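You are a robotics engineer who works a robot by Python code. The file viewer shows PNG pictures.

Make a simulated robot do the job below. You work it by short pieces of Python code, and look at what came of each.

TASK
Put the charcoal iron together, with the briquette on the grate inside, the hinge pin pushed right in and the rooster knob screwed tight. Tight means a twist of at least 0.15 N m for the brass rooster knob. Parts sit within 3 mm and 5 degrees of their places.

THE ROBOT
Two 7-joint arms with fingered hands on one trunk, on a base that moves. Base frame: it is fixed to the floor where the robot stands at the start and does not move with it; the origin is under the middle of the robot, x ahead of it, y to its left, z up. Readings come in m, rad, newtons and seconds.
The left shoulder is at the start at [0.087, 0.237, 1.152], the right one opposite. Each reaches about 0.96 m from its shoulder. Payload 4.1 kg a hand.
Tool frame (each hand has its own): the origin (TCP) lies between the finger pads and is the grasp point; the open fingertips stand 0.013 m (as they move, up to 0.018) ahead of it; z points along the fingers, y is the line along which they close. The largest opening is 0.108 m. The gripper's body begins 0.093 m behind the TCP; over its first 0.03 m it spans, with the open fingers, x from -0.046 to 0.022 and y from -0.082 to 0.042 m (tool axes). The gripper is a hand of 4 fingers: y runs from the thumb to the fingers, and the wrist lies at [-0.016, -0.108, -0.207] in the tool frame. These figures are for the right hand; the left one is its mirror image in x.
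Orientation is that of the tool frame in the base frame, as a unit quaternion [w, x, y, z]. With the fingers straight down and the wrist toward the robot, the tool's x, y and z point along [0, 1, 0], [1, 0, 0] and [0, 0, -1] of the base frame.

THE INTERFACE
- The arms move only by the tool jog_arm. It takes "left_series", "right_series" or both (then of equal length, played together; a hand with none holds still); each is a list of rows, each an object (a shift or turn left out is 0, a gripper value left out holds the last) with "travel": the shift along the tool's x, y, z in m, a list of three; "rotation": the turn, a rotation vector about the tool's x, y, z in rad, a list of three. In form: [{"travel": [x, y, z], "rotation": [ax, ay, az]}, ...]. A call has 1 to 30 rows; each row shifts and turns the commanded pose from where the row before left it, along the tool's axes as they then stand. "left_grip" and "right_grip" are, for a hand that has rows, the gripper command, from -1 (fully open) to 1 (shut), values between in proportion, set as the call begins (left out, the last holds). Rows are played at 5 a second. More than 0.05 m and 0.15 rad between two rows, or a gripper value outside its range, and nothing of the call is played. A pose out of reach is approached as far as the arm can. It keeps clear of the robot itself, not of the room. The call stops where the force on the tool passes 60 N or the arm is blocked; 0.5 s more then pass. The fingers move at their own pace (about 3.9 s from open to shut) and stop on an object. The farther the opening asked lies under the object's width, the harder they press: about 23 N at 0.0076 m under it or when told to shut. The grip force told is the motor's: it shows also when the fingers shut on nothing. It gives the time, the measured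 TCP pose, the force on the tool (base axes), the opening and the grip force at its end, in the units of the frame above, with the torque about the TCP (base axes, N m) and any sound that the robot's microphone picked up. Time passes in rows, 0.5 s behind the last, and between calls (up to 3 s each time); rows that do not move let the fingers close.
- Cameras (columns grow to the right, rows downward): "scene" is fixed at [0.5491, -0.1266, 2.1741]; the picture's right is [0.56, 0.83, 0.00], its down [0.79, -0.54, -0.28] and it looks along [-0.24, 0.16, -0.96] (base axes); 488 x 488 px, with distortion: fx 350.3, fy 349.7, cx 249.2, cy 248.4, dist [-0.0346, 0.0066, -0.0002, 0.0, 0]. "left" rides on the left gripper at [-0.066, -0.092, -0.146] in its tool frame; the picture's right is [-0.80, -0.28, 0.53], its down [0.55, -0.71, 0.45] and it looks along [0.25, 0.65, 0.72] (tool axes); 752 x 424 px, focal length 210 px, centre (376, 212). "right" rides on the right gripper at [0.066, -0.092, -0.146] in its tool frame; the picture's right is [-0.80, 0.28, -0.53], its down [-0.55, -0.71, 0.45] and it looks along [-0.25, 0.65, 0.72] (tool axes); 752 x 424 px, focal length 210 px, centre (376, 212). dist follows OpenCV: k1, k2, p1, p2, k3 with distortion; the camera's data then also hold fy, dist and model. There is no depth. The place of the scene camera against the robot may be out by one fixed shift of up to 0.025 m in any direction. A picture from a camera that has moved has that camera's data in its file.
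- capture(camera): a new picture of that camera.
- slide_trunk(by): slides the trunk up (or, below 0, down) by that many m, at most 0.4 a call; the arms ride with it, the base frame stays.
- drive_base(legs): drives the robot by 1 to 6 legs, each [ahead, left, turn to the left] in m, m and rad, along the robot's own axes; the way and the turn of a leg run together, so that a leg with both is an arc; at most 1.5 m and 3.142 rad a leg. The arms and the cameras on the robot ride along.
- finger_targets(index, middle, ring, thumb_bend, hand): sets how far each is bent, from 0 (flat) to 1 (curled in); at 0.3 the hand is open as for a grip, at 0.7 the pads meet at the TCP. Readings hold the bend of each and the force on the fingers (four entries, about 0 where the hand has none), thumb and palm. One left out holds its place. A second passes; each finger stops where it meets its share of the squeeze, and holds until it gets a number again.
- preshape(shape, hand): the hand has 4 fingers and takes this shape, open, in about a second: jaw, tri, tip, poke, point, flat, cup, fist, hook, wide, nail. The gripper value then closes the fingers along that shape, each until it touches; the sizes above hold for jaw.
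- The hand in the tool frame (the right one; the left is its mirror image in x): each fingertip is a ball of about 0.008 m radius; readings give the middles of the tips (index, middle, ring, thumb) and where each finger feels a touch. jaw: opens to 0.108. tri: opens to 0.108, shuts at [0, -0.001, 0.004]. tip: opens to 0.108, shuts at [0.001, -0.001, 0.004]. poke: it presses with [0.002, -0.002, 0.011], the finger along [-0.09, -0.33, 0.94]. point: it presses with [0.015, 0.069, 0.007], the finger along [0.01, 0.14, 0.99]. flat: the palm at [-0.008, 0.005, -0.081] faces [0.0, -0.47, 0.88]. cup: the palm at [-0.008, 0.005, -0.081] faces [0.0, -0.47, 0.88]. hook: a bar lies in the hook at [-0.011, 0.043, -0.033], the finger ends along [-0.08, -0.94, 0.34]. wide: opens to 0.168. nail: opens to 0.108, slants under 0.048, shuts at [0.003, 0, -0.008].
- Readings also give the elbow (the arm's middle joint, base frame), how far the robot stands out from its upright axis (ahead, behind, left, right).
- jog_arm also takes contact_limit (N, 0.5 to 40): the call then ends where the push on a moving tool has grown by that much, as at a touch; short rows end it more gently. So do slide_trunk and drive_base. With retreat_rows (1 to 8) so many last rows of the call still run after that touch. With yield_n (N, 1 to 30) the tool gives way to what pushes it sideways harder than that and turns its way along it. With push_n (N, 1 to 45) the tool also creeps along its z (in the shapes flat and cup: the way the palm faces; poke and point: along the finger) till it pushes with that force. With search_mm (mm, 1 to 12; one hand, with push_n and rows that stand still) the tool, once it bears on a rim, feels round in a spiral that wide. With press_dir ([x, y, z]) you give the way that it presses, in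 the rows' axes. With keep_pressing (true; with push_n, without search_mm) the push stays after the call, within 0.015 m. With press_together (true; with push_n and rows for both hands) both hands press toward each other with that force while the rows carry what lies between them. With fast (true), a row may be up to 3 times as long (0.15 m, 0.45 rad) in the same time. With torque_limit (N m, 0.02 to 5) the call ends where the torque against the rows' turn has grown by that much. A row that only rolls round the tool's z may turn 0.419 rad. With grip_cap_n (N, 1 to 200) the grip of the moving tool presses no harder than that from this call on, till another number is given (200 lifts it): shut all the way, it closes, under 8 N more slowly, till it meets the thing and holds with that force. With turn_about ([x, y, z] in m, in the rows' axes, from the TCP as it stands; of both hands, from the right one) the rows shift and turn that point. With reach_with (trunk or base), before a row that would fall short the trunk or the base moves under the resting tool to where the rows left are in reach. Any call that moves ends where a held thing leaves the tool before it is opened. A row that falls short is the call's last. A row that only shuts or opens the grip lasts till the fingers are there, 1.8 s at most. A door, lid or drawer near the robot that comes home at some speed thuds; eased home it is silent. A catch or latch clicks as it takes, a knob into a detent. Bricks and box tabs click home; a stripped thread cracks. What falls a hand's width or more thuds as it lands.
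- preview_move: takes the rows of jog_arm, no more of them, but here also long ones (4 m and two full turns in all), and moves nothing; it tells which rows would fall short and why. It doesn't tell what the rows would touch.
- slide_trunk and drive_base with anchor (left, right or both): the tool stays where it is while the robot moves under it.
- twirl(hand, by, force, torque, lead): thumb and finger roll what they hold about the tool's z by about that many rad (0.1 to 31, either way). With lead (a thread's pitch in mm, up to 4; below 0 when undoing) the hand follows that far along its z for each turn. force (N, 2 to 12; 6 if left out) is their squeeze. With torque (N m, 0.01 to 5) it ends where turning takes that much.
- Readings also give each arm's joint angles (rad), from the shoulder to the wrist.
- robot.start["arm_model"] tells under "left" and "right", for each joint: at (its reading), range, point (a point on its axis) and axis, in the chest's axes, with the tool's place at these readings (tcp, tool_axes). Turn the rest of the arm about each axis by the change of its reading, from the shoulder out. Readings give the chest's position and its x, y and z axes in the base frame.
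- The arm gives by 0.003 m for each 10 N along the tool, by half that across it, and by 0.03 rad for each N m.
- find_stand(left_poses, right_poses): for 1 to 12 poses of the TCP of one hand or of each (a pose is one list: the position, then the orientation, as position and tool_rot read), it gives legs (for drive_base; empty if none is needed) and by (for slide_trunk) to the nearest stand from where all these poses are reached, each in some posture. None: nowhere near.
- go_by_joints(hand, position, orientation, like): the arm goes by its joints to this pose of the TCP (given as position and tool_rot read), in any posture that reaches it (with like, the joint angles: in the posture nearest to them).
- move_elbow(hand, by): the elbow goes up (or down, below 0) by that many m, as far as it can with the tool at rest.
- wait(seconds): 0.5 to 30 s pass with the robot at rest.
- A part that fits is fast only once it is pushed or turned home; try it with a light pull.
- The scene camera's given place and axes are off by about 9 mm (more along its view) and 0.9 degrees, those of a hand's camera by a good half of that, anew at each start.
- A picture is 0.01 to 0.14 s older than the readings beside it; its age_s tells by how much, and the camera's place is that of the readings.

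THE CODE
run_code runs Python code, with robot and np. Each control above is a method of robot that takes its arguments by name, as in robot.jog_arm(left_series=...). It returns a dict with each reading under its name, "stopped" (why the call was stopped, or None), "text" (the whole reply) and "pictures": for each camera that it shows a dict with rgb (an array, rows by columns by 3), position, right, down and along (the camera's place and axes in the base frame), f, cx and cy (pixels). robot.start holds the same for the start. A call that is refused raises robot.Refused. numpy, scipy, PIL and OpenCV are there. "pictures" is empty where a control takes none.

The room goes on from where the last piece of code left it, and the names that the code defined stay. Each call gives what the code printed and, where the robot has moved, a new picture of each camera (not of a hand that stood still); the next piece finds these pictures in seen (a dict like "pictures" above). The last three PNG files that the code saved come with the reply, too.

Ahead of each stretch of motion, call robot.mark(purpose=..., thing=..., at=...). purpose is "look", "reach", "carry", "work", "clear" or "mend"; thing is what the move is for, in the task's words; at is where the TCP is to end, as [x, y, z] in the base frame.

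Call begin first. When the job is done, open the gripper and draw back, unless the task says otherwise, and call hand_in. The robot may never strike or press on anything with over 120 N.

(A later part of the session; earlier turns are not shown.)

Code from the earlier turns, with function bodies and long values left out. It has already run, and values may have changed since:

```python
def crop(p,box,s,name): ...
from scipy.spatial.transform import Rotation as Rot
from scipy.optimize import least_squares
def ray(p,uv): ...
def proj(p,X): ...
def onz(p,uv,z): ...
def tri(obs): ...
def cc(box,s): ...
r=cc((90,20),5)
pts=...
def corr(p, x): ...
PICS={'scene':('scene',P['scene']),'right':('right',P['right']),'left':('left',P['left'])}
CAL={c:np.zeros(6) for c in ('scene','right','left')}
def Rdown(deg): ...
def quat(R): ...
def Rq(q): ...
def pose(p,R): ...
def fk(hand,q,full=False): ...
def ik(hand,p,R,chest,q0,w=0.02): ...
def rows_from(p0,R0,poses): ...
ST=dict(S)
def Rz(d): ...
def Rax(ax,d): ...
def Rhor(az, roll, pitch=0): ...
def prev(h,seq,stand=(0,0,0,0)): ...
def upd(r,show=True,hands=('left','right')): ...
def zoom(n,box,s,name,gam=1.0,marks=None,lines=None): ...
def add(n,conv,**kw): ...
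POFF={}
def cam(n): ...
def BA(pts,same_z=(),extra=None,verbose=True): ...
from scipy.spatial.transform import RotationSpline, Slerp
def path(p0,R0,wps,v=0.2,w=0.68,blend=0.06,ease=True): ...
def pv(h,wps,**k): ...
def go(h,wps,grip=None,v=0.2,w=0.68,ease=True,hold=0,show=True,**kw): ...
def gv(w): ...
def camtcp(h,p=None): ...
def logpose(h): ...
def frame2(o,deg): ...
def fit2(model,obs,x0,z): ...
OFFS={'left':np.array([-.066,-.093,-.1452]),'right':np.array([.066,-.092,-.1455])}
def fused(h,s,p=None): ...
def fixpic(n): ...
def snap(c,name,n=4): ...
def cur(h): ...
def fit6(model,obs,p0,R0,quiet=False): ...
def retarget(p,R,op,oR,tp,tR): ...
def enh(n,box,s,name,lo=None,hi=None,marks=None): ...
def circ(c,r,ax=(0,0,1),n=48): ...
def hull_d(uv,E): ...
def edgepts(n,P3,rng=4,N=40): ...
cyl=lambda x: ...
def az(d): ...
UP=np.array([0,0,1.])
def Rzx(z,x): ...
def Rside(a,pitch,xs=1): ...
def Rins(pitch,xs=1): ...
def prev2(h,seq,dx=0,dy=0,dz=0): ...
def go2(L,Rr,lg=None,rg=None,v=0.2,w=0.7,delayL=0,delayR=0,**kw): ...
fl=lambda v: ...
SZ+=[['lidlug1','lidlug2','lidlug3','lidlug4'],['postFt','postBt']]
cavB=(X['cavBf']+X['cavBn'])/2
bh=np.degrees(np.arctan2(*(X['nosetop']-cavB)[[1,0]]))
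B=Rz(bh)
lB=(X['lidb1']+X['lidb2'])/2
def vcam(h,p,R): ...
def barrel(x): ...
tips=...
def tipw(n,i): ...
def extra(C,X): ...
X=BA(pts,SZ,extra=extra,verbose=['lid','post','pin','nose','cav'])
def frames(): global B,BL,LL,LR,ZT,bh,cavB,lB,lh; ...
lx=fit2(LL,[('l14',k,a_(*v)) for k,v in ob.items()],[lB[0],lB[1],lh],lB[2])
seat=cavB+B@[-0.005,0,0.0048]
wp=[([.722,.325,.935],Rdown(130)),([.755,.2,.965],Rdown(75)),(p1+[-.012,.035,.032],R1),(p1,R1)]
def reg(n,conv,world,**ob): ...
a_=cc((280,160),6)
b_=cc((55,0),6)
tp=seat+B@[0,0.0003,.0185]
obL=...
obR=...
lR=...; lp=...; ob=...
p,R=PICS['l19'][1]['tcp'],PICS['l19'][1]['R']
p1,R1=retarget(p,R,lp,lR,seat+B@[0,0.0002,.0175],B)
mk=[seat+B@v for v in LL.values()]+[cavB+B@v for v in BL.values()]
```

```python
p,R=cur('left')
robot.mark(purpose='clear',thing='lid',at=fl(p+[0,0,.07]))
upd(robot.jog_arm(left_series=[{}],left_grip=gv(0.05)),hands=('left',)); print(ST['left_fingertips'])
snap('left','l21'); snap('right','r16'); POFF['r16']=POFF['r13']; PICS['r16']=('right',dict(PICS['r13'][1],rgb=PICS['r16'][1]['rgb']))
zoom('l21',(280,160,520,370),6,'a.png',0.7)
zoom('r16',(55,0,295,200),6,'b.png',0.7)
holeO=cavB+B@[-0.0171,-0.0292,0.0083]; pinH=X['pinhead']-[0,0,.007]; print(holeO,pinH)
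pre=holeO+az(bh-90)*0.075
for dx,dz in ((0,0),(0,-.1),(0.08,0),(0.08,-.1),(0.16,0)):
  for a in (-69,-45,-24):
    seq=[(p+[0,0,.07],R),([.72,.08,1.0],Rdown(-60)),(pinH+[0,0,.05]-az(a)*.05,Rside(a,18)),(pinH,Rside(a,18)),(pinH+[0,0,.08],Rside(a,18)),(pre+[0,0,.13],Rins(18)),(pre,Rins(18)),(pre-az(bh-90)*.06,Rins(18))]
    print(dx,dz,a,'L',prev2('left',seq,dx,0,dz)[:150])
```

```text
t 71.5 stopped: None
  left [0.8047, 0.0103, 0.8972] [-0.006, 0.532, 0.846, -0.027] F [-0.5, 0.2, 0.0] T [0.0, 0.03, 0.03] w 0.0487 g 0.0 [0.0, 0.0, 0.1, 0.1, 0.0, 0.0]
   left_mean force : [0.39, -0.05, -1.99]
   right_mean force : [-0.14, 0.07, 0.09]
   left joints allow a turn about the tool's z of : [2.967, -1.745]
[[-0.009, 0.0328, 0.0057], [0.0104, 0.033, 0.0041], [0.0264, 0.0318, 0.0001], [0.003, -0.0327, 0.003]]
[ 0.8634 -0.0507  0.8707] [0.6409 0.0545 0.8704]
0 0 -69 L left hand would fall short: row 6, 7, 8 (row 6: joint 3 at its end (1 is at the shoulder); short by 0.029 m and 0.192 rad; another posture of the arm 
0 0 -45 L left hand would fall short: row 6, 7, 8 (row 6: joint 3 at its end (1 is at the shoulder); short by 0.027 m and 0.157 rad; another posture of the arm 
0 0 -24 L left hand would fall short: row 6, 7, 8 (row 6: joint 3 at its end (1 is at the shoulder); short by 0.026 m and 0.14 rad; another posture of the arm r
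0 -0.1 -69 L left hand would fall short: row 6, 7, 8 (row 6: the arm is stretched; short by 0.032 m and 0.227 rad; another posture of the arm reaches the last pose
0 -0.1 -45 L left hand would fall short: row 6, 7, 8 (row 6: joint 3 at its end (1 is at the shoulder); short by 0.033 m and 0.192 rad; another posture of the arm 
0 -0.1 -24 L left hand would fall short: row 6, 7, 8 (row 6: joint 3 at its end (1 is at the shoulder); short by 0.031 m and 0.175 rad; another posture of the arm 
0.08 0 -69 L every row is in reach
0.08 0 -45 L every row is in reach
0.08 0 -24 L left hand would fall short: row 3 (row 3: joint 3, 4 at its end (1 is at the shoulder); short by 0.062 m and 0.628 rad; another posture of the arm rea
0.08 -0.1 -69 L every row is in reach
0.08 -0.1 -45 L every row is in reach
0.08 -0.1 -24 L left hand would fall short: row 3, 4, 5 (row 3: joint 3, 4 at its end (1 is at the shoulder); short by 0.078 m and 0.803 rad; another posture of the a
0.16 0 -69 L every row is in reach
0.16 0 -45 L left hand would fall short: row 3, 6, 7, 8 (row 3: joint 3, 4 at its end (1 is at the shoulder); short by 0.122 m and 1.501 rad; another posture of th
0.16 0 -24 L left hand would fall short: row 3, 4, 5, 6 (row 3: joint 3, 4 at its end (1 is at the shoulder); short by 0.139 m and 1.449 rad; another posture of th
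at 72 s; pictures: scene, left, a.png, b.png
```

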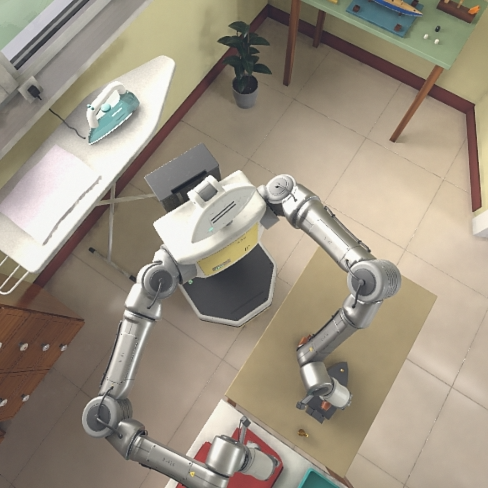

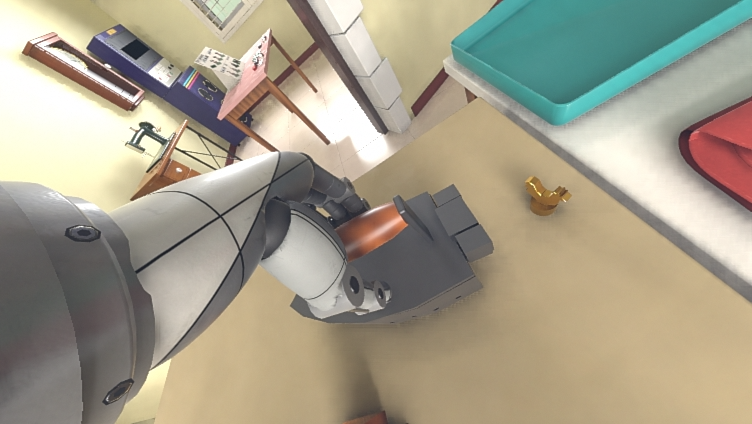

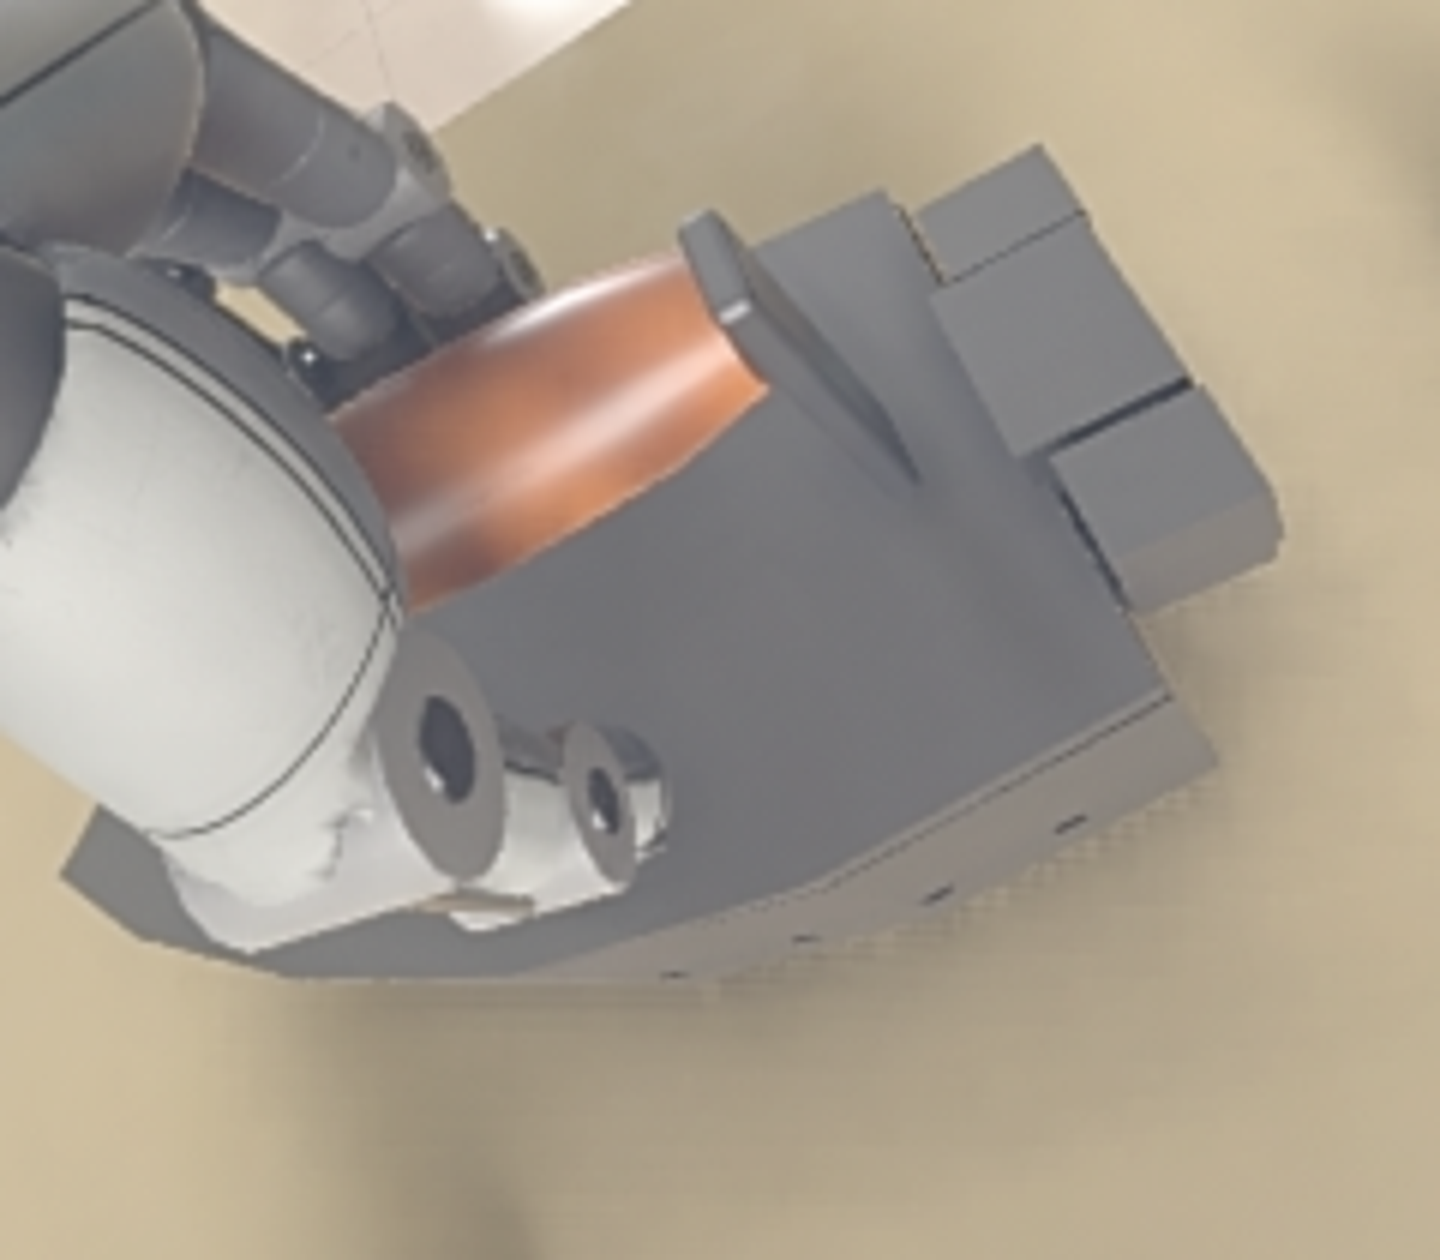

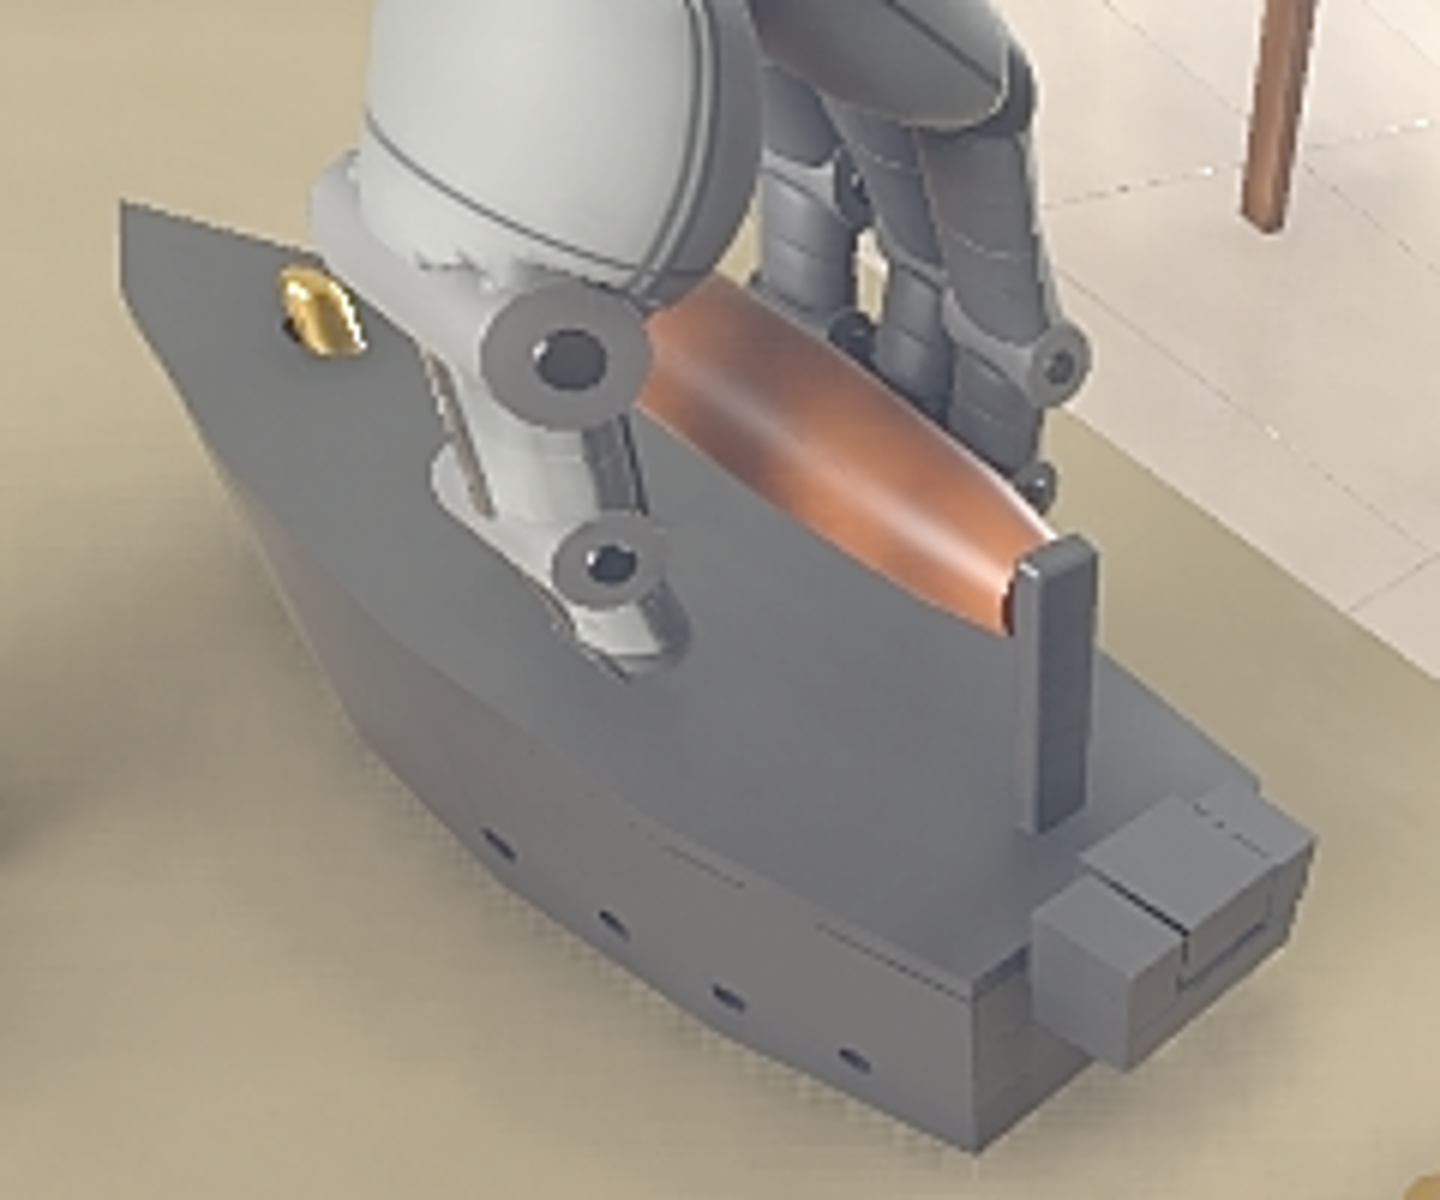

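```python
head=lambda x:np.r_[circ([x[0],x[1],x[2]],x[3]-.001),circ([x[0],x[1],x[2]-.001],x[3]),circ([x[0],x[1],x[2]-x[4]+.001],x[3]),circ([x[0],x[1],x[2]-x[4]],x[3]-.001)]
reg('l9',cc((590,130),12),X,blk4=(350,113),pinhead=(468,330))
EE={'l9':[cc((590,130),12)(*u) for u in [(103,560),(110,680),(250,765),(400,783),(600,752),(700,680),(775,545),(825,370),(835,300),(780,222),(560,163),(350,195),(200,275),(125,360)]],
    'l7':[cc((515,200),8)(*u) for u in [(481,390),(520,450),(610,478),(700,455),(778,345),(730,268),(630,240),(530,272)]],
    'right':[r(*u) for u in [(237,375),(255,430),(300,447),(330,432),(318,385),(270,360)]]}
o=least_squares(lambda x:np.concatenate([hull_d(proj(cam(n),head(x)),np.array(EE[n])) for n in EE]),np.r_[X['pinhead'],.01,.014],x_scale=.001); px_=o.x; print('head',px_,o.fun.std())
pinH=np.r_[px_[:2],px_[2]-px_[4]/2]; print(np.mean([X['blk%d'%i] for i in (1,2,3,4)],0))
Rp=Rside(-66,18); GP=pinH-Rp@[0,-0.001,0.002]; hov=GP-Rp[:,2]*0.05+[0,0,.012]; print(GP,hov)
p,R=cur('left')
wp=[([.76,.10,1.0],Slerp([0,1],Rot.from_matrix([R,Rp]))([.5]).as_matrix()[0]),(hov+[0.012,.003,.05],Slerp([0,1],Rot.from_matrix([R,Rp]))([.93]).as_matrix()[0]),(hov,Rp)]
ps=path(p+[.1,0,.07],R,wp); q=np.array(ST['left_joint angles']); ch=np.array(ST['chest position'])+[.1,0,0]
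for i,(a,b) in enumerate(ps):
    q,e1,e2=ik('left',a,b,ch,q)
    if i%3==0 or i==len(ps)-1: print(i,a,q.round(2),round(e1,4),'elbow',fk('left',q,True)[2][3]+ch,'cam',a+b@OFFS['left'])
print(prev2('left',[(p+[.1,0,.07],R)]+ps[1::2]+[(GP,Rp),(GP+[0,0,.07],Rp),(pre+[0,0,.12],Rins(18)),(pre,Rins(18)),(pre-az(bh-90)*.06,Rins(18))],0.1))
```

```text
reg l9 [ 0.      0.0005 -0.0001 -0.0004 -0.001  -0.0001] [-0.3 -0.1  0.2  0.1]
head [0.6411 0.0543 0.8777 0.0078 0.017 ] 0.3838132736938212
[0.6398 0.0548 0.8519]
[0.6394 0.0556 0.8698] [0.62   0.0991 0.8972]
0 [0.9    0.0147 0.9697] [ 2.07  0.54 -2.07  1.78  1.46 -1.06  2.14] 0.0 elbow [0.6487 0.2397 1.3564] cam [ 0.858  -0.0794  1.1229]
3 [0.8666 0.0453 0.9848] [ 2.08  0.62 -1.99  1.75  1.79 -1.19  2.14] 0.0 elbow [0.6421 0.2667 1.3646] cam [ 0.8826 -0.0392  1.1482]
6 [0.8291 0.0742 0.9947] [ 2.05  0.71 -1.94  1.71  2.09 -1.31  2.21] 0.0 elbow [0.6367 0.3012 1.3637] cam [0.904  0.0197 1.1545]
9 [0.7914 0.0937 0.9991] [ 2.02  0.81 -1.92  1.7   2.36 -1.37  2.34] 0.0 elbow [0.6298 0.339  1.3569] cam [0.9102 0.0851 1.1402]
12 [0.7532 0.1002 0.9999] [ 1.98  0.91 -1.92  1.73  2.6  -1.36  2.5 ] 0.0 elbow [0.619  0.3783 1.3473] cam [0.894  0.1459 1.1101]
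15 [0.7115 0.1012 0.9936] [ 1.92  1.04 -1.92  1.85  2.81 -1.24  2.67] 0.0 elbow [0.6001 0.4257 1.3319] cam [0.849  0.201  1.0659]
18 [0.67   0.1018 0.9776] [ 1.61  1.24 -1.64  2.04  2.81 -1.09  2.95] 0.0026 elbow [0.563  0.5071 1.259 ] cam [0.7792 0.247  1.0108]
21 [0.6356 0.1021 0.9514] [ 1.2   1.38 -1.4   2.23  2.81 -0.82  2.95] 0.0187 elbow [0.5069 0.563  1.185 ] cam [0.6961 0.2765 0.9506]
24 [0.62   0.0991 0.8972] [ 0.83  1.36 -1.22  2.27  2.81 -0.64  2.95] 0.0189 elbow [0.4727 0.5803 1.1146] cam [0.6405 0.2817 0.8793]
left hand would fall short: row 12, 13, 14, 15, 16, 17, 18 (row 12: joint 5, 7 at its end (1 is at the shoulder); short by 0.027 m and 0.262 rad; another posture of the arm reaches the last pose; with reach_with the robot looks for a place from which the rows are in reach)
at 72 s; pictures: scene
```

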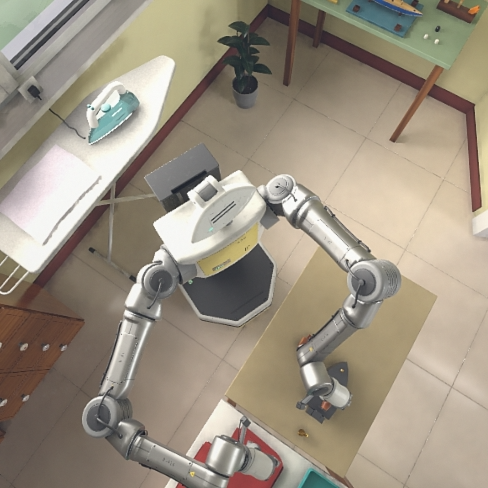

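```python
def SL(A,Bm,t): return Slerp([0,1],Rot.from_matrix([A,Bm]))([t]).as_matrix()[0]
tail=lambda Rp,GP:[(GP,Rp),(GP+[0,0,.07],Rp),(pre+[0,0,.12],Rins(18)),(pre,Rins(18)),(pre-az(bh-90)*.06,Rins(18))]
for dx in (0.08,0.11):
  for a in (-66,-55):
    Rp=Rside(a,18); GP=pinH-Rp@[0,-0.001,0.002]; hov=GP-Rp[:,2]*0.05+[0,0,.012]
    for yw in (-20,-45,-70):
        Rv=Rdown(yw); wp=[([.74,.08,1.0],Rv),(hov+[0.012,.003,.05],SL(Rv,Rp,.88)),(hov,Rp)]
        ps=path(p+[dx,0,.07],R,wp)
        print(dx,a,yw,len(ps),prev2('left',[(p+[dx,0,.07],R)]+ps[1::2]+tail(Rp,GP),dx)[:140])
```

```text
0.08 -66 -20 27 left hand would fall short: row 17, 18, 19 (row 17: joint 3, 7 at its end (1 is at the shoulder); short by 0.199 m and 1.344 rad; another po
0.08 -66 -45 28 every row is in reach
0.08 -66 -70 29 every row is in reach
0.08 -55 -20 26 left hand would fall short: row 7, 8, 17, 18, 19 (row 7: joint 3, 4 at its end (1 is at the shoulder); short by 0.01 m and 0.122 rad; anothe
0.08 -55 -45 27 every row is in reach
0.08 -55 -70 28 every row is in reach
0.11 -66 -20 27 left hand would fall short: row 6, 7, 8, 9, 10, 11, 17, 18, 19 (row 6: joint 3, 4 at its end (1 is at the shoulder); short by 0.018 m and 0.
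0.11 -66 -45 28 every row is in reach
0.11 -66 -70 29 every row is in reach
0.11 -55 -20 26 left hand would fall short: row 6, 7, 8, 9, 10, 11, 12, 13, 14, 17, 18, 19 (row 6: joint 3, 4 at its end (1 is at the shoulder); short by 0.
0.11 -55 -45 27 every row is in reach
0.11 -55 -70 28 every row is in reach
at 72 s; pictures: scene
```

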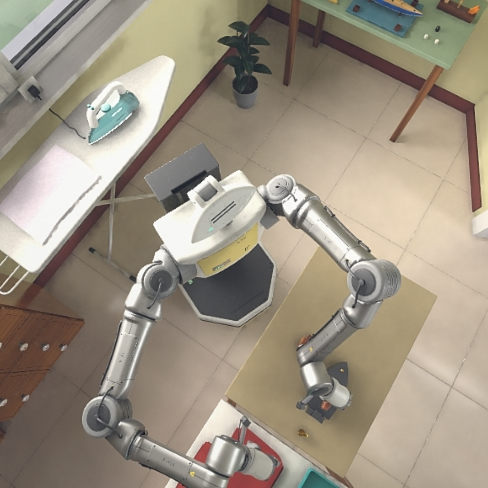

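```python
Rp=Rside(-66,18); GP=pinH-Rp@[0,-0.001,0.002]; hov=GP-Rp[:,2]*0.05+[0,0,.012]
Rv=Rdown(-58); p,R=cur('left')
wp=[(p+[0,0,.062],R),([.715,.075,1.0],Rv),(hov+[0.012,.003,.05],SL(Rv,Rp,.88)),(hov,Rp)]
ps=path(p,R,wp); d=np.array([.1,0,0])
t=prev2('left',ps[1::2]+[(GP,Rp),(GP+[0,0,.09],Rp),(pre-d+[0,0,.12],Rins(18)),(pre-d,Rins(18)),(pre-d-az(bh-90)*.06,Rins(18))]); print(len(ps),t)
if t.startswith('every'):
    go('left',wp[:1],v=0.12)
    robot.mark(purpose='reach',thing='hinge pin',at=fl(GP))
    upd(robot.preshape(shape='tip',hand='left'),hands=('left',))
    go('left',wp[1:],grip=gv(0.036),w=0.7); print(ST['left_joint angles'],ST['left_elbow'],ST['left_fingertips']); logpose('left')
    snap('left','l22'); snap('scene','s6')
    zoom('l22',(330,170,530,370),6,'a.png',0.8,marks=[X[k] for k in X if k[:3] in('blk','pin')]+[tipw('l22',0),tipw('l22',3)],lines=[head(px_)[49:98],head(px_)[98:147]])
```

```text
30 every row is in reach
t 73.4 stopped: None
  left [0.805, 0.0095, 0.9585] [-0.006, 0.532, 0.846, -0.027] F [0.0, 0.1, 0.8] T [0.01, 0.01, 0.0] w 0.0487 g 0.1 [0.0, 0.0, 0.1, 0.0, 0.1, 0.0]
   left joints allow a turn about the tool's z of : [1.222, -1.745]
t 74.3 stopped: None
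  left [0.805, 0.0095, 0.9587] [-0.005, 0.533, 0.845, -0.026] F [-0.1, -0.7, -0.2] T [0.01, 0.02, -0.01] w 0.0996 g 0.0 [0.0, 0.1, 0.0, 0.0, 0.1, 0.0]
t 81.0 stopped: None
  left [0.6185, 0.0996, 0.8962] [0.319, 0.678, -0.438, 0.496] F [-0.7, 0.3, -1.0] T [-0.01, 0.01, -0.02] w 0.0354 g 0.1 [0.0, 0.1, 0.0, 0.0, 0.0, 0.0]
   left joints allow a turn about the tool's z of : [1.571, -3.142]
[1.206, 1.229, -1.843, 1.934, 0.091, 0.808, -0.552] [0.4464, 0.539, 1.1499] [[0.0, 0.0256, 0.0049], [0.0099, -0.0032, -0.0516], [0.0279, -0.0087, -0.0595], [0.0023, -0.027, 0.0026]]
   cam in tool [-0.0653 -0.093  -0.1464] fk-tcp [-0.0024  0.0014  0.0016] chest [0.1249 0.002  1.1432]
at 81 s; pictures: scene, left, a.png
```

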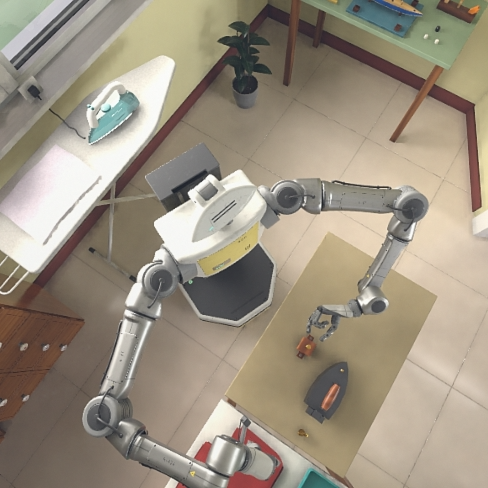

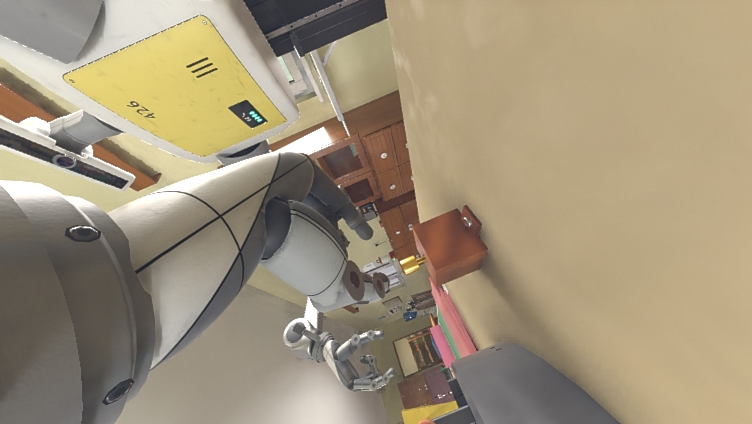

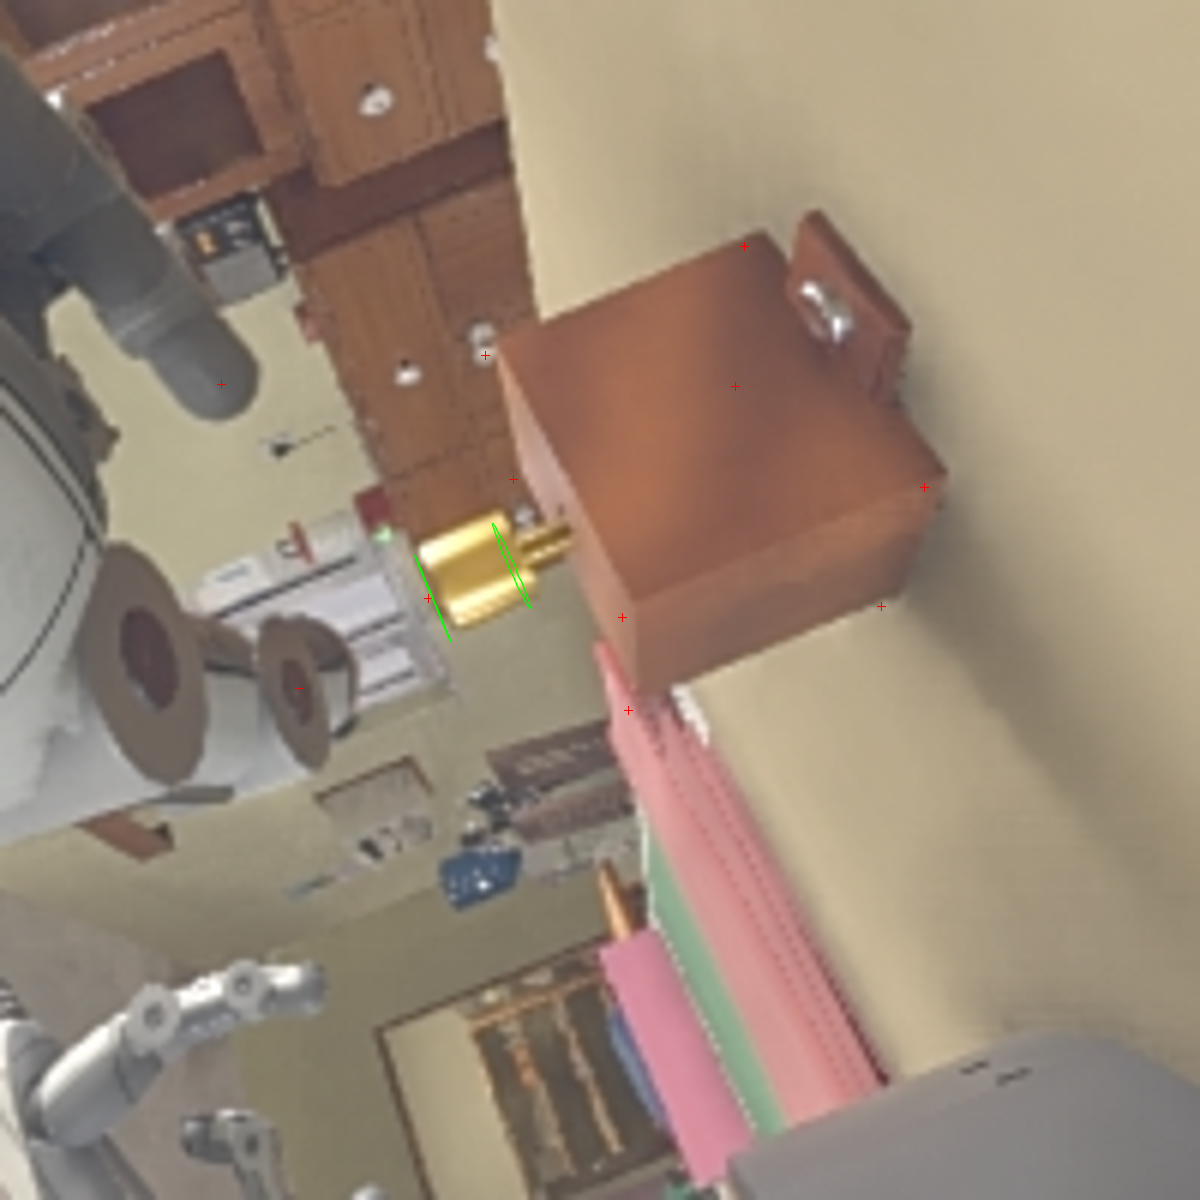

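```python
a_=cc((330,170),6)
add('l22',a_,blk1=(497,340),blk2=(637,599),blk3=(641,700),blkb1=(762,229),blkb2=(948,472),blkb3=(901,592),pinhead=(435,589))
tips.append(('l22','l22',0,a_(215,375)))
X=BA(pts,SZ,extra=extra,verbose=['blk','pin','nose','cav']); frames()
print(extra(CAL,X).reshape(-1,2).T*1.2)
reg('l9',cc((590,130),12),X,blk4=(350,113),pinhead=(468,330))
EE['l22']=[a_(*u) for u in [(455,528),(490,512),(495,617),(522,604),(425,570),(442,608),(511,527),(537,585)]]
o=least_squares(lambda x:np.concatenate([hull_d(proj(cam(n),head(x)),np.array(EE[n])) for n in EE]),np.r_[X['pinhead'],.01,.014],x_scale=.001); px_=o.x; print('head',px_,o.fun.std())
pinH=np.r_[px_[:2],px_[2]-px_[4]/2]
def vtcp(n):
    # TCP pose implied by the registered picture
    c,p=PICS[n]; a=corr(p,CAL[c]); b=cam(n); A=np.c_[a['right'],a['down'],a['along']]; Bm=np.c_[b['right'],b['down'],b['along']]; D=Bm@A.T
    return b['position']+D@(p['tcp']-a['position']),D@p['R']
print(vtcp('l22')[0]-PICS['l22'][1]['tcp'])
GP=pinH-Rp@[0.0003,-0.001,0.002]-(vtcp('l22')[0]-PICS['l22'][1]['tcp']); print(GP)
go('left',[(GP,Rp)],v=0.06); snap('left','l23'); logpose('left'); print(ST['left_fingertips'])
zoom('l23',(320,170,480,330),7,'a.png',0.8,marks=[X[k] for k in X if k[:3] in('blk','pin')]+[tipw('l23',0),tipw('l23',3)],lines=[head(px_)[49:98],head(px_)[98:147]])
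snap('scene','s7',8); zoom('s7',(285,315,345,375),16,'b.png',0.8)
```

```text
scene [ 0.0074 -0.0055  0.0017  0.0022 -0.0128  0.0054] sd [0.0073 0.0079 0.0039 0.0058 0.0051 0.003 ]
right [-0.0014  0.004   0.0115  0.0032  0.0003  0.0056] sd [0.0006 0.0006 0.0007 0.0017 0.0019 0.0015]
left [ 0.0015 -0.0004 -0.0022  0.0013  0.0085  0.0016] sd [0.0005 0.0005 0.0005 0.0016 0.0017 0.0014]
   l1 [0.0003 0.0001 0.0002 0.0004 0.0012 0.0002]
   l11 [ 0.0002  0.0001 -0.     -0.0003  0.0008 -0.0005]
   l12 [-0.     -0.0007  0.      0.0011 -0.0008 -0.0004]
   l2 [ 0.0002 -0.0003 -0.0004  0.0002  0.0012  0.0012]
   l22 [-0.0004  0.0012  0.0007 -0.0017 -0.0012  0.0005]
   l4 [ 0.0005 -0.0001 -0.      0.0001  0.0012  0.0003]
   l5 [-0.0002 -0.0004 -0.0002  0.0009 -0.0003 -0.    ]
   l7 [-0.0002 -0.0003 -0.0005 -0.0005  0.0001  0.0003]
   l8 [ 0.0001  0.0002  0.     -0.     -0.0003 -0.0005]
   left [-0.0001  0.0002  0.0002 -0.0001 -0.0003 -0.001 ]
   r1 [-0.0001 -0.0001  0.     -0.0004  0.0008  0.0007]
   r10 [ 0.0001  0.0001 -0.      0.0008  0.0001 -0.0008]
   r12 [ 0.0001  0.      0.0001 -0.0002  0.0007 -0.0002]
   r3 [-0.0007 -0.0002  0.0005  0.0006 -0.0004 -0.    ]
   r7 [ 0.      0.0004 -0.     -0.0006 -0.0001  0.0001]
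   r8 [-0.0008 -0.0005  0.0006  0.0002 -0.0007  0.0006]
   right [ 0.0005  0.0009 -0.0002 -0.0017 -0.      0.0006]
   scene [ 0. -0.  0.  0. -0.  0.]
nosebot [0.7612 0.1366 0.8012] sd [0.5 0.4 0.7] 4 {}
nosetop [0.7611 0.1368 0.8609] sd [0.4 0.4 0.6] 7 {}
cavFn [0.7526 0.0722 0.8611] sd [0.4 0.4 0.6] 10 {}
cavFf [0.8104 0.0944 0.8608] sd [0.4 0.4 0.6] 9 {}
pinhead [0.6412 0.0548 0.8764] sd [0.4 0.4 0.6] 6 {}
blk1 [0.6074 0.0689 0.8505] sd [0.4 0.4 0.6] 7 {'l7': [-0.1, 1.2]}
blk2 [0.6536 0.0873 0.8502] sd [0.4 0.4 0.6] 6 {'l7': [11.7, -7.5]}
blk3 [0.6722 0.0411 0.8506] sd [0.4 0.4 0.6] 8 {}
blk4 [0.6263 0.0222 0.8507] sd [0.4 0.4 0.6] 4 {'scene': [0.7, 0.6]}
blkb1 [0.6072 0.0681 0.8014] sd [0.4 0.5 0.6] 6 {}
cavBf [ 0.8685 -0.0306  0.861 ] sd [0.6 0.4 0.6] 6 {}
cavBn [ 0.7923 -0.0595  0.8609] sd [0.5 0.4 0.6] 9 {}
cavFfb [0.8092 0.0941 0.8105] sd [2.9 3.  3.6] 2 {'right': [-0.1, -1.0]}
blkb4 [0.6263 0.0226 0.8012] sd [0.5 0.6 0.7] 2 {}
blkb3 [0.6723 0.0413 0.8012] sd [0.4 0.4 0.6] 4 {}
blkb2 [0.6534 0.0873 0.8011] sd [0.4 0.5 0.6] 3 {}
[[-0.3838 -1.082   0.2455  0.3424 -0.9339  0.1711 -0.5855  0.7612 -0.1297  2.0085  1.683  -1.7789  0.7386]
 [ 0.1777 -0.5563 -0.2044 -0.685   0.4696 -0.5567 -1.0598  0.5185  0.8368 -0.5146 -0.1332 -0.578   0.9677]]
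reg l9 [ 0.0004  0.0006 -0.0003 -0.0008 -0.0008  0.0003] [-0.3  0.1  0.2 -0. ]
head [0.6414 0.0546 0.8767 0.0078 0.0167] 0.4352029863598533
[ 0.001  -0.0009  0.0012]
[0.6387 0.0569 0.8675]
t 82.9 stopped: None
  left [0.6386, 0.0531, 0.8675] [0.324, 0.678, -0.441, 0.49] F [-0.2, -0.3, -0.1] T [-0.02, -0.01, -0.03] w 0.0354 g 0.1 [0.0, 0.0, 0.1, 0.0, 0.0, 0.0]
   left joints allow a turn about the tool's z of : [1.571, -3.142]
   cam in tool [-0.0665 -0.0915 -0.148 ] fk-tcp [-0.003   0.0019  0.0028] chest [0.1251 0.0018 1.1432]
[[0.0, 0.0256, 0.0049], [0.0099, -0.0032, -0.0516], [0.0279, -0.0087, -0.0595], [0.0023, -0.027, 0.0026]]
at 83 s; pictures: scene, left, a.png, b.png
```

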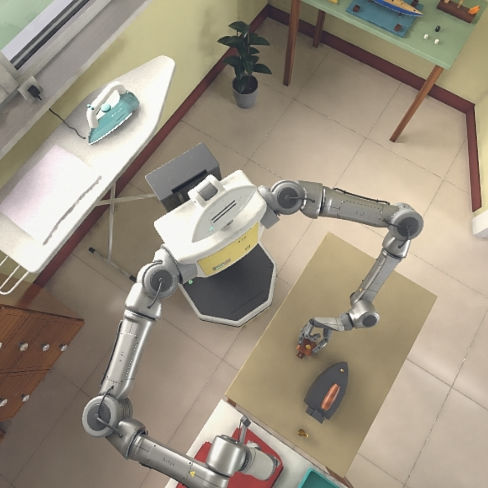

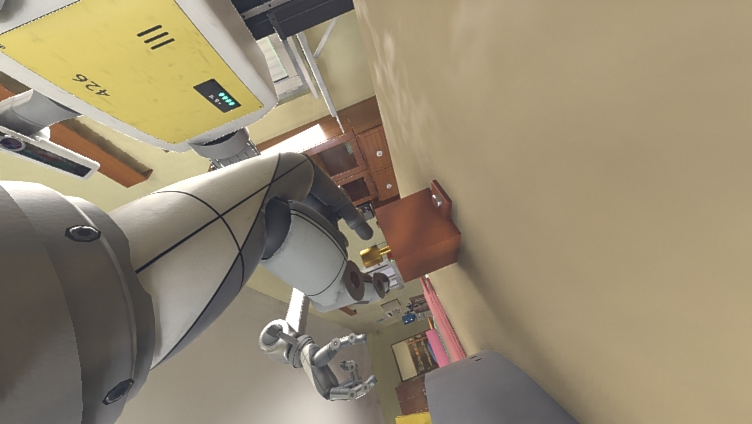

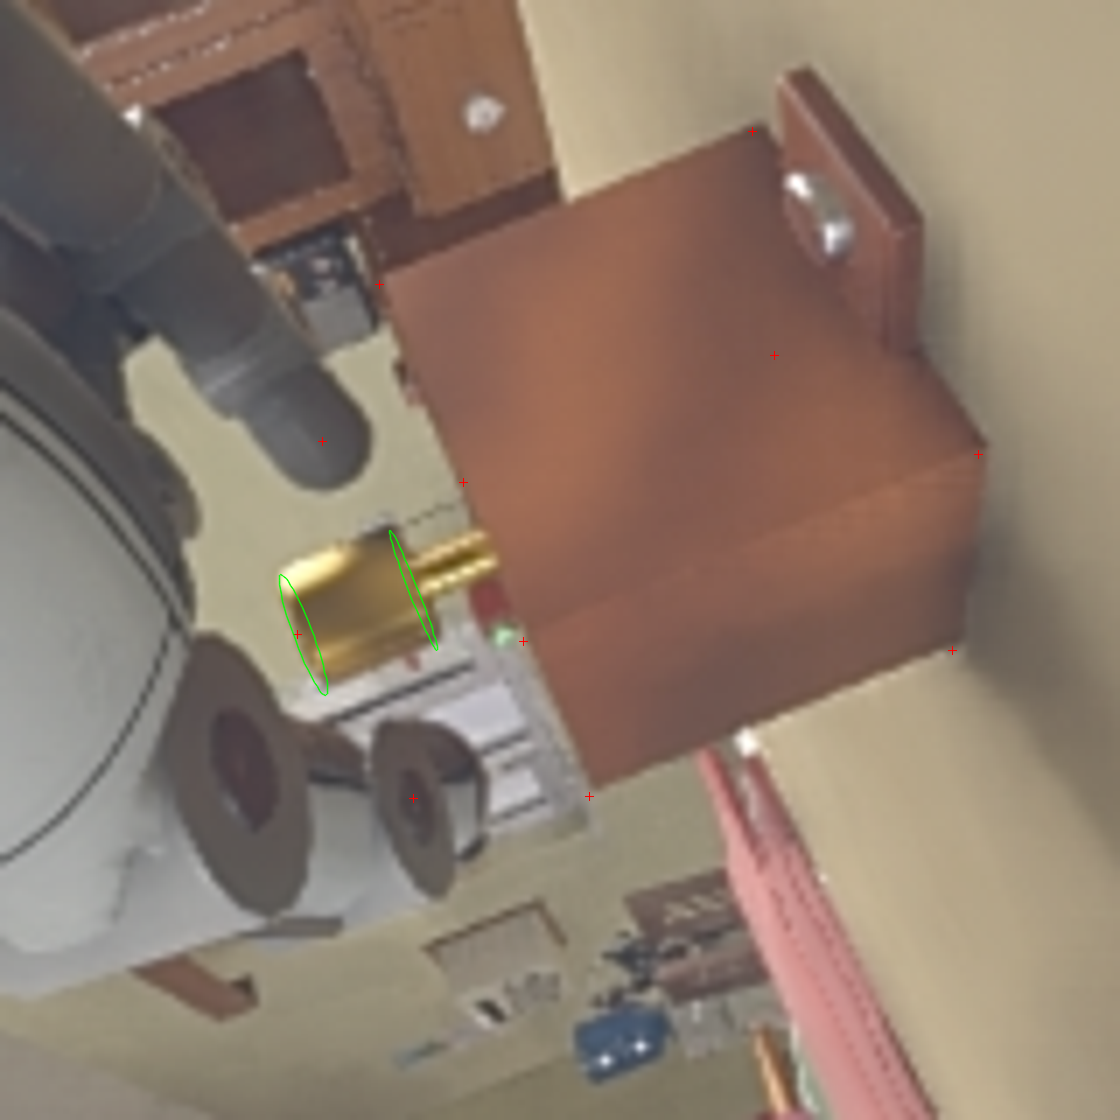

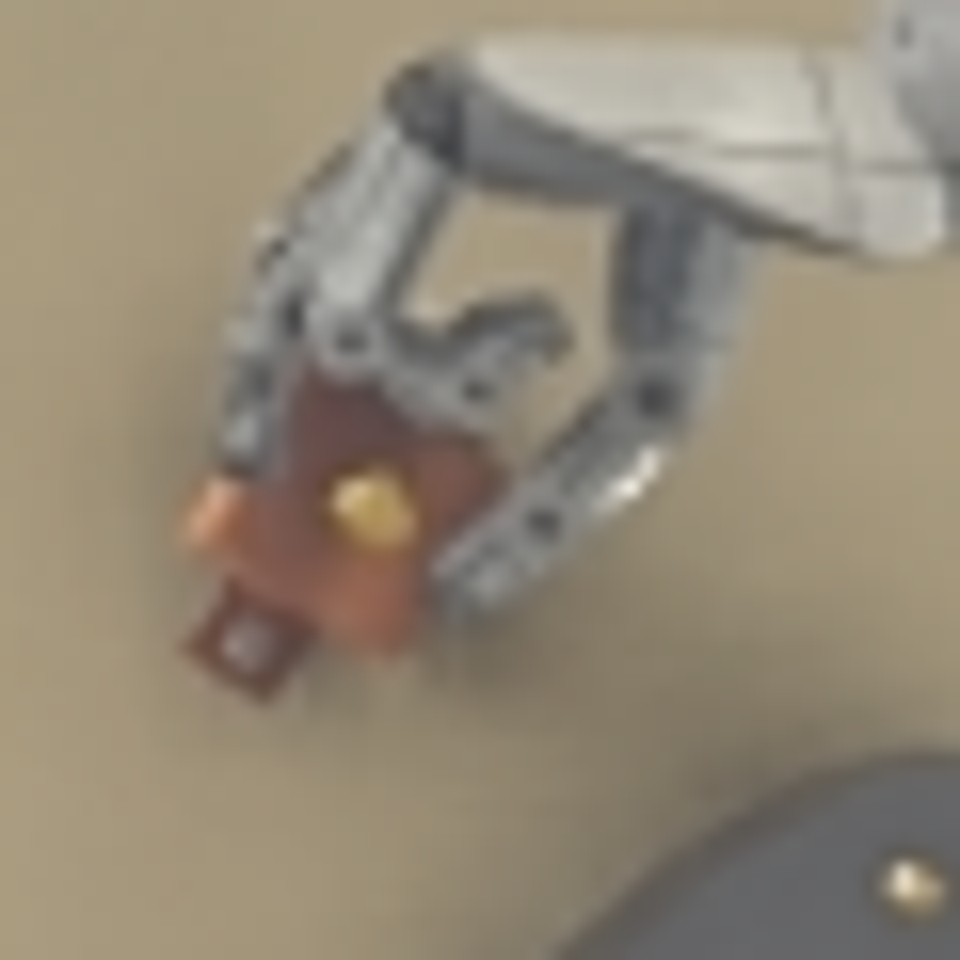

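```python
pts['blkb2']['l7']=pts['blk2'].pop('l7')
a_=cc((320,170),7)
add('l23',a_,blk1=(381,278),blk3=(595,787),blkb1=(762,122),blkb2=(990,445),blkb3=(961,643),pinhead=(303,629))
X=BA(pts,SZ,extra=extra,verbose=['blk','pin']); frames()
EE['l23']=[a_(*u) for u in [(300,563),(370,531),(345,680),(420,652),(280,590),(305,665),(402,545),(430,615)]]
reg('l9',cc((590,130),12),X,blk4=(350,113),pinhead=(468,330))
o=least_squares(lambda x:np.concatenate([hull_d(proj(cam(n),head(x)),np.array(EE[n])) for n in EE]),px_,x_scale=.001); px_=o.x; print('head',px_,o.fun.std())
pinH=np.r_[px_[:2],px_[2]-px_[4]/2]
pv_,Rv_=vtcp('l23'); print(pv_,PICS['l23'][1]['tcp'],'head in tool',Rv_.T@(pinH-pv_),'axis',Rv_.T@UP)
```

```text
scene [ 0.0076 -0.0055  0.0017  0.0023 -0.0129  0.0056] sd [0.0073 0.0078 0.0039 0.0058 0.0052 0.003 ]
right [-0.0015  0.0041  0.0116  0.0031  0.0005  0.0057] sd [0.0006 0.0005 0.0007 0.0017 0.0019 0.0015]
left [ 0.0015 -0.0002 -0.002   0.0014  0.0089  0.0017] sd [0.0005 0.0004 0.0005 0.0016 0.0016 0.0014]
   l1 [0.0004 0.0001 0.0002 0.0003 0.001  0.0001]
   l11 [ 0.0002  0.     -0.     -0.0002  0.0008 -0.0006]
   l12 [ 0.     -0.0007 -0.      0.0011 -0.0008 -0.0004]
   l2 [ 0.0002 -0.0003 -0.0005  0.0001  0.0012  0.0012]
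   l22 [-0.0002  0.001   0.0004 -0.0015 -0.0006  0.0003]
   l23 [-0.0003  0.0005  0.0003 -0.001  -0.0004  0.0003]
   l4 [ 0.0005 -0.0001 -0.      0.      0.0012  0.0003]
   l5 [-0.0002 -0.0004 -0.0002  0.0008 -0.0003 -0.    ]
   l7 [-0.0001 -0.0001 -0.0005  0.      0.0002  0.0005]
   l8 [ 0.0001  0.0002 -0.     -0.0001 -0.0002 -0.0005]
   left [-0.0001  0.0002  0.0002 -0.0002 -0.0004 -0.001 ]
   r1 [-0.0001 -0.0001 -0.     -0.0004  0.0008  0.0007]
   r10 [ 0.      0.0001  0.0001  0.0009  0.0002 -0.0007]
   r12 [ 0.0001  0.0001  0.0001 -0.0003  0.0007 -0.0002]
   r3 [-0.0007 -0.0002  0.0005  0.0005 -0.0004 -0.0001]
   r7 [ 0.      0.0004  0.     -0.0007 -0.0001  0.0001]
   r8 [-0.0008 -0.0005  0.0007  0.0001 -0.0007  0.0006]
   right [ 0.0005  0.0009 -0.0002 -0.0017 -0.      0.0005]
   scene [ 0. -0.  0.  0. -0.  0.]
pinhead [0.6412 0.0548 0.8761] sd [0.3 0.4 0.5] 7 {}
blk1 [0.6075 0.0689 0.8503] sd [0.3 0.4 0.5] 8 {'l7': [0.0, 0.9]}
blk2 [0.6534 0.0873 0.85  ] sd [0.3 0.4 0.5] 5 {}
blk3 [0.6722 0.0411 0.8503] sd [0.3 0.4 0.5] 9 {}
blk4 [0.6263 0.0223 0.8504] sd [0.4 0.4 0.5] 4 {'scene': [0.8, 0.6]}
blkb1 [0.6072 0.0681 0.801 ] sd [0.4 0.4 0.5] 7 {}
blkb4 [0.6264 0.0227 0.8008] sd [0.5 0.6 0.6] 2 {}
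blkb3 [0.6723 0.0413 0.8007] sd [0.4 0.4 0.5] 5 {}
blkb2 [0.6534 0.0874 0.8007] sd [0.3 0.4 0.5] 5 {}
reg l9 [ 0.0004  0.0006 -0.0004 -0.0009 -0.0007  0.0004] [-0.3  0.2  0.3 -0.1]
head [0.6415 0.0548 0.8765 0.0078 0.0163] 0.5059438599501526
[0.6384 0.054  0.8685] [0.638  0.0544 0.8678] head in tool [ 0.0001 -0.0032  0.0005] axis [ 0.9512  0.0074 -0.3085]
at 83 s; pictures: none, as the robot has not moved
```

```python
upd(robot.jog_arm(left_series=[dict(travel=[-0.0003,-0.0022,-0.0012])]+[{}]*8,left_grip=1,grip_cap_n=15),hands=('left',)); print(ST['left_fingertips'])
snap('left','l24')
zoom('l24',(320,170,480,330),7,'a.png',0.8,marks=[X[k] for k in X if k[:3] in('blk','pin')]+[tipw('l24',0),tipw('l24',3)],lines=[head(px_)[49:98],head(px_)[98:147]])
```

```text
t 85.2 stopped: None
  left [0.6411, 0.0535, 0.8675] [0.325, 0.679, -0.441, 0.488] F [0.6, -4.9, -0.2] T [-0.07, 0.06, 0.01] w 0.007 g 15.4 [12.5, 0.0, 0.0, 0.0, 12.1, 0.0]
   left_mean force : [-0.79, -1.61, 0.32]
   left_touch : [[-0.0031, 0.002, -0.0002], None, None, [0.0026, -0.0056, -0.0038]]
   right_mean force : [0.14, -0.28, 0.11]
   left joints allow a turn about the tool's z of : [1.571, -3.142]
[[-0.0022, 0.0065, 0.003], [0.0086, -0.0043, -0.0612], [0.027, -0.0063, -0.0693], [-0.0012, -0.0087, 0.0011]]
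at 85 s; pictures: scene, left, a.png
```

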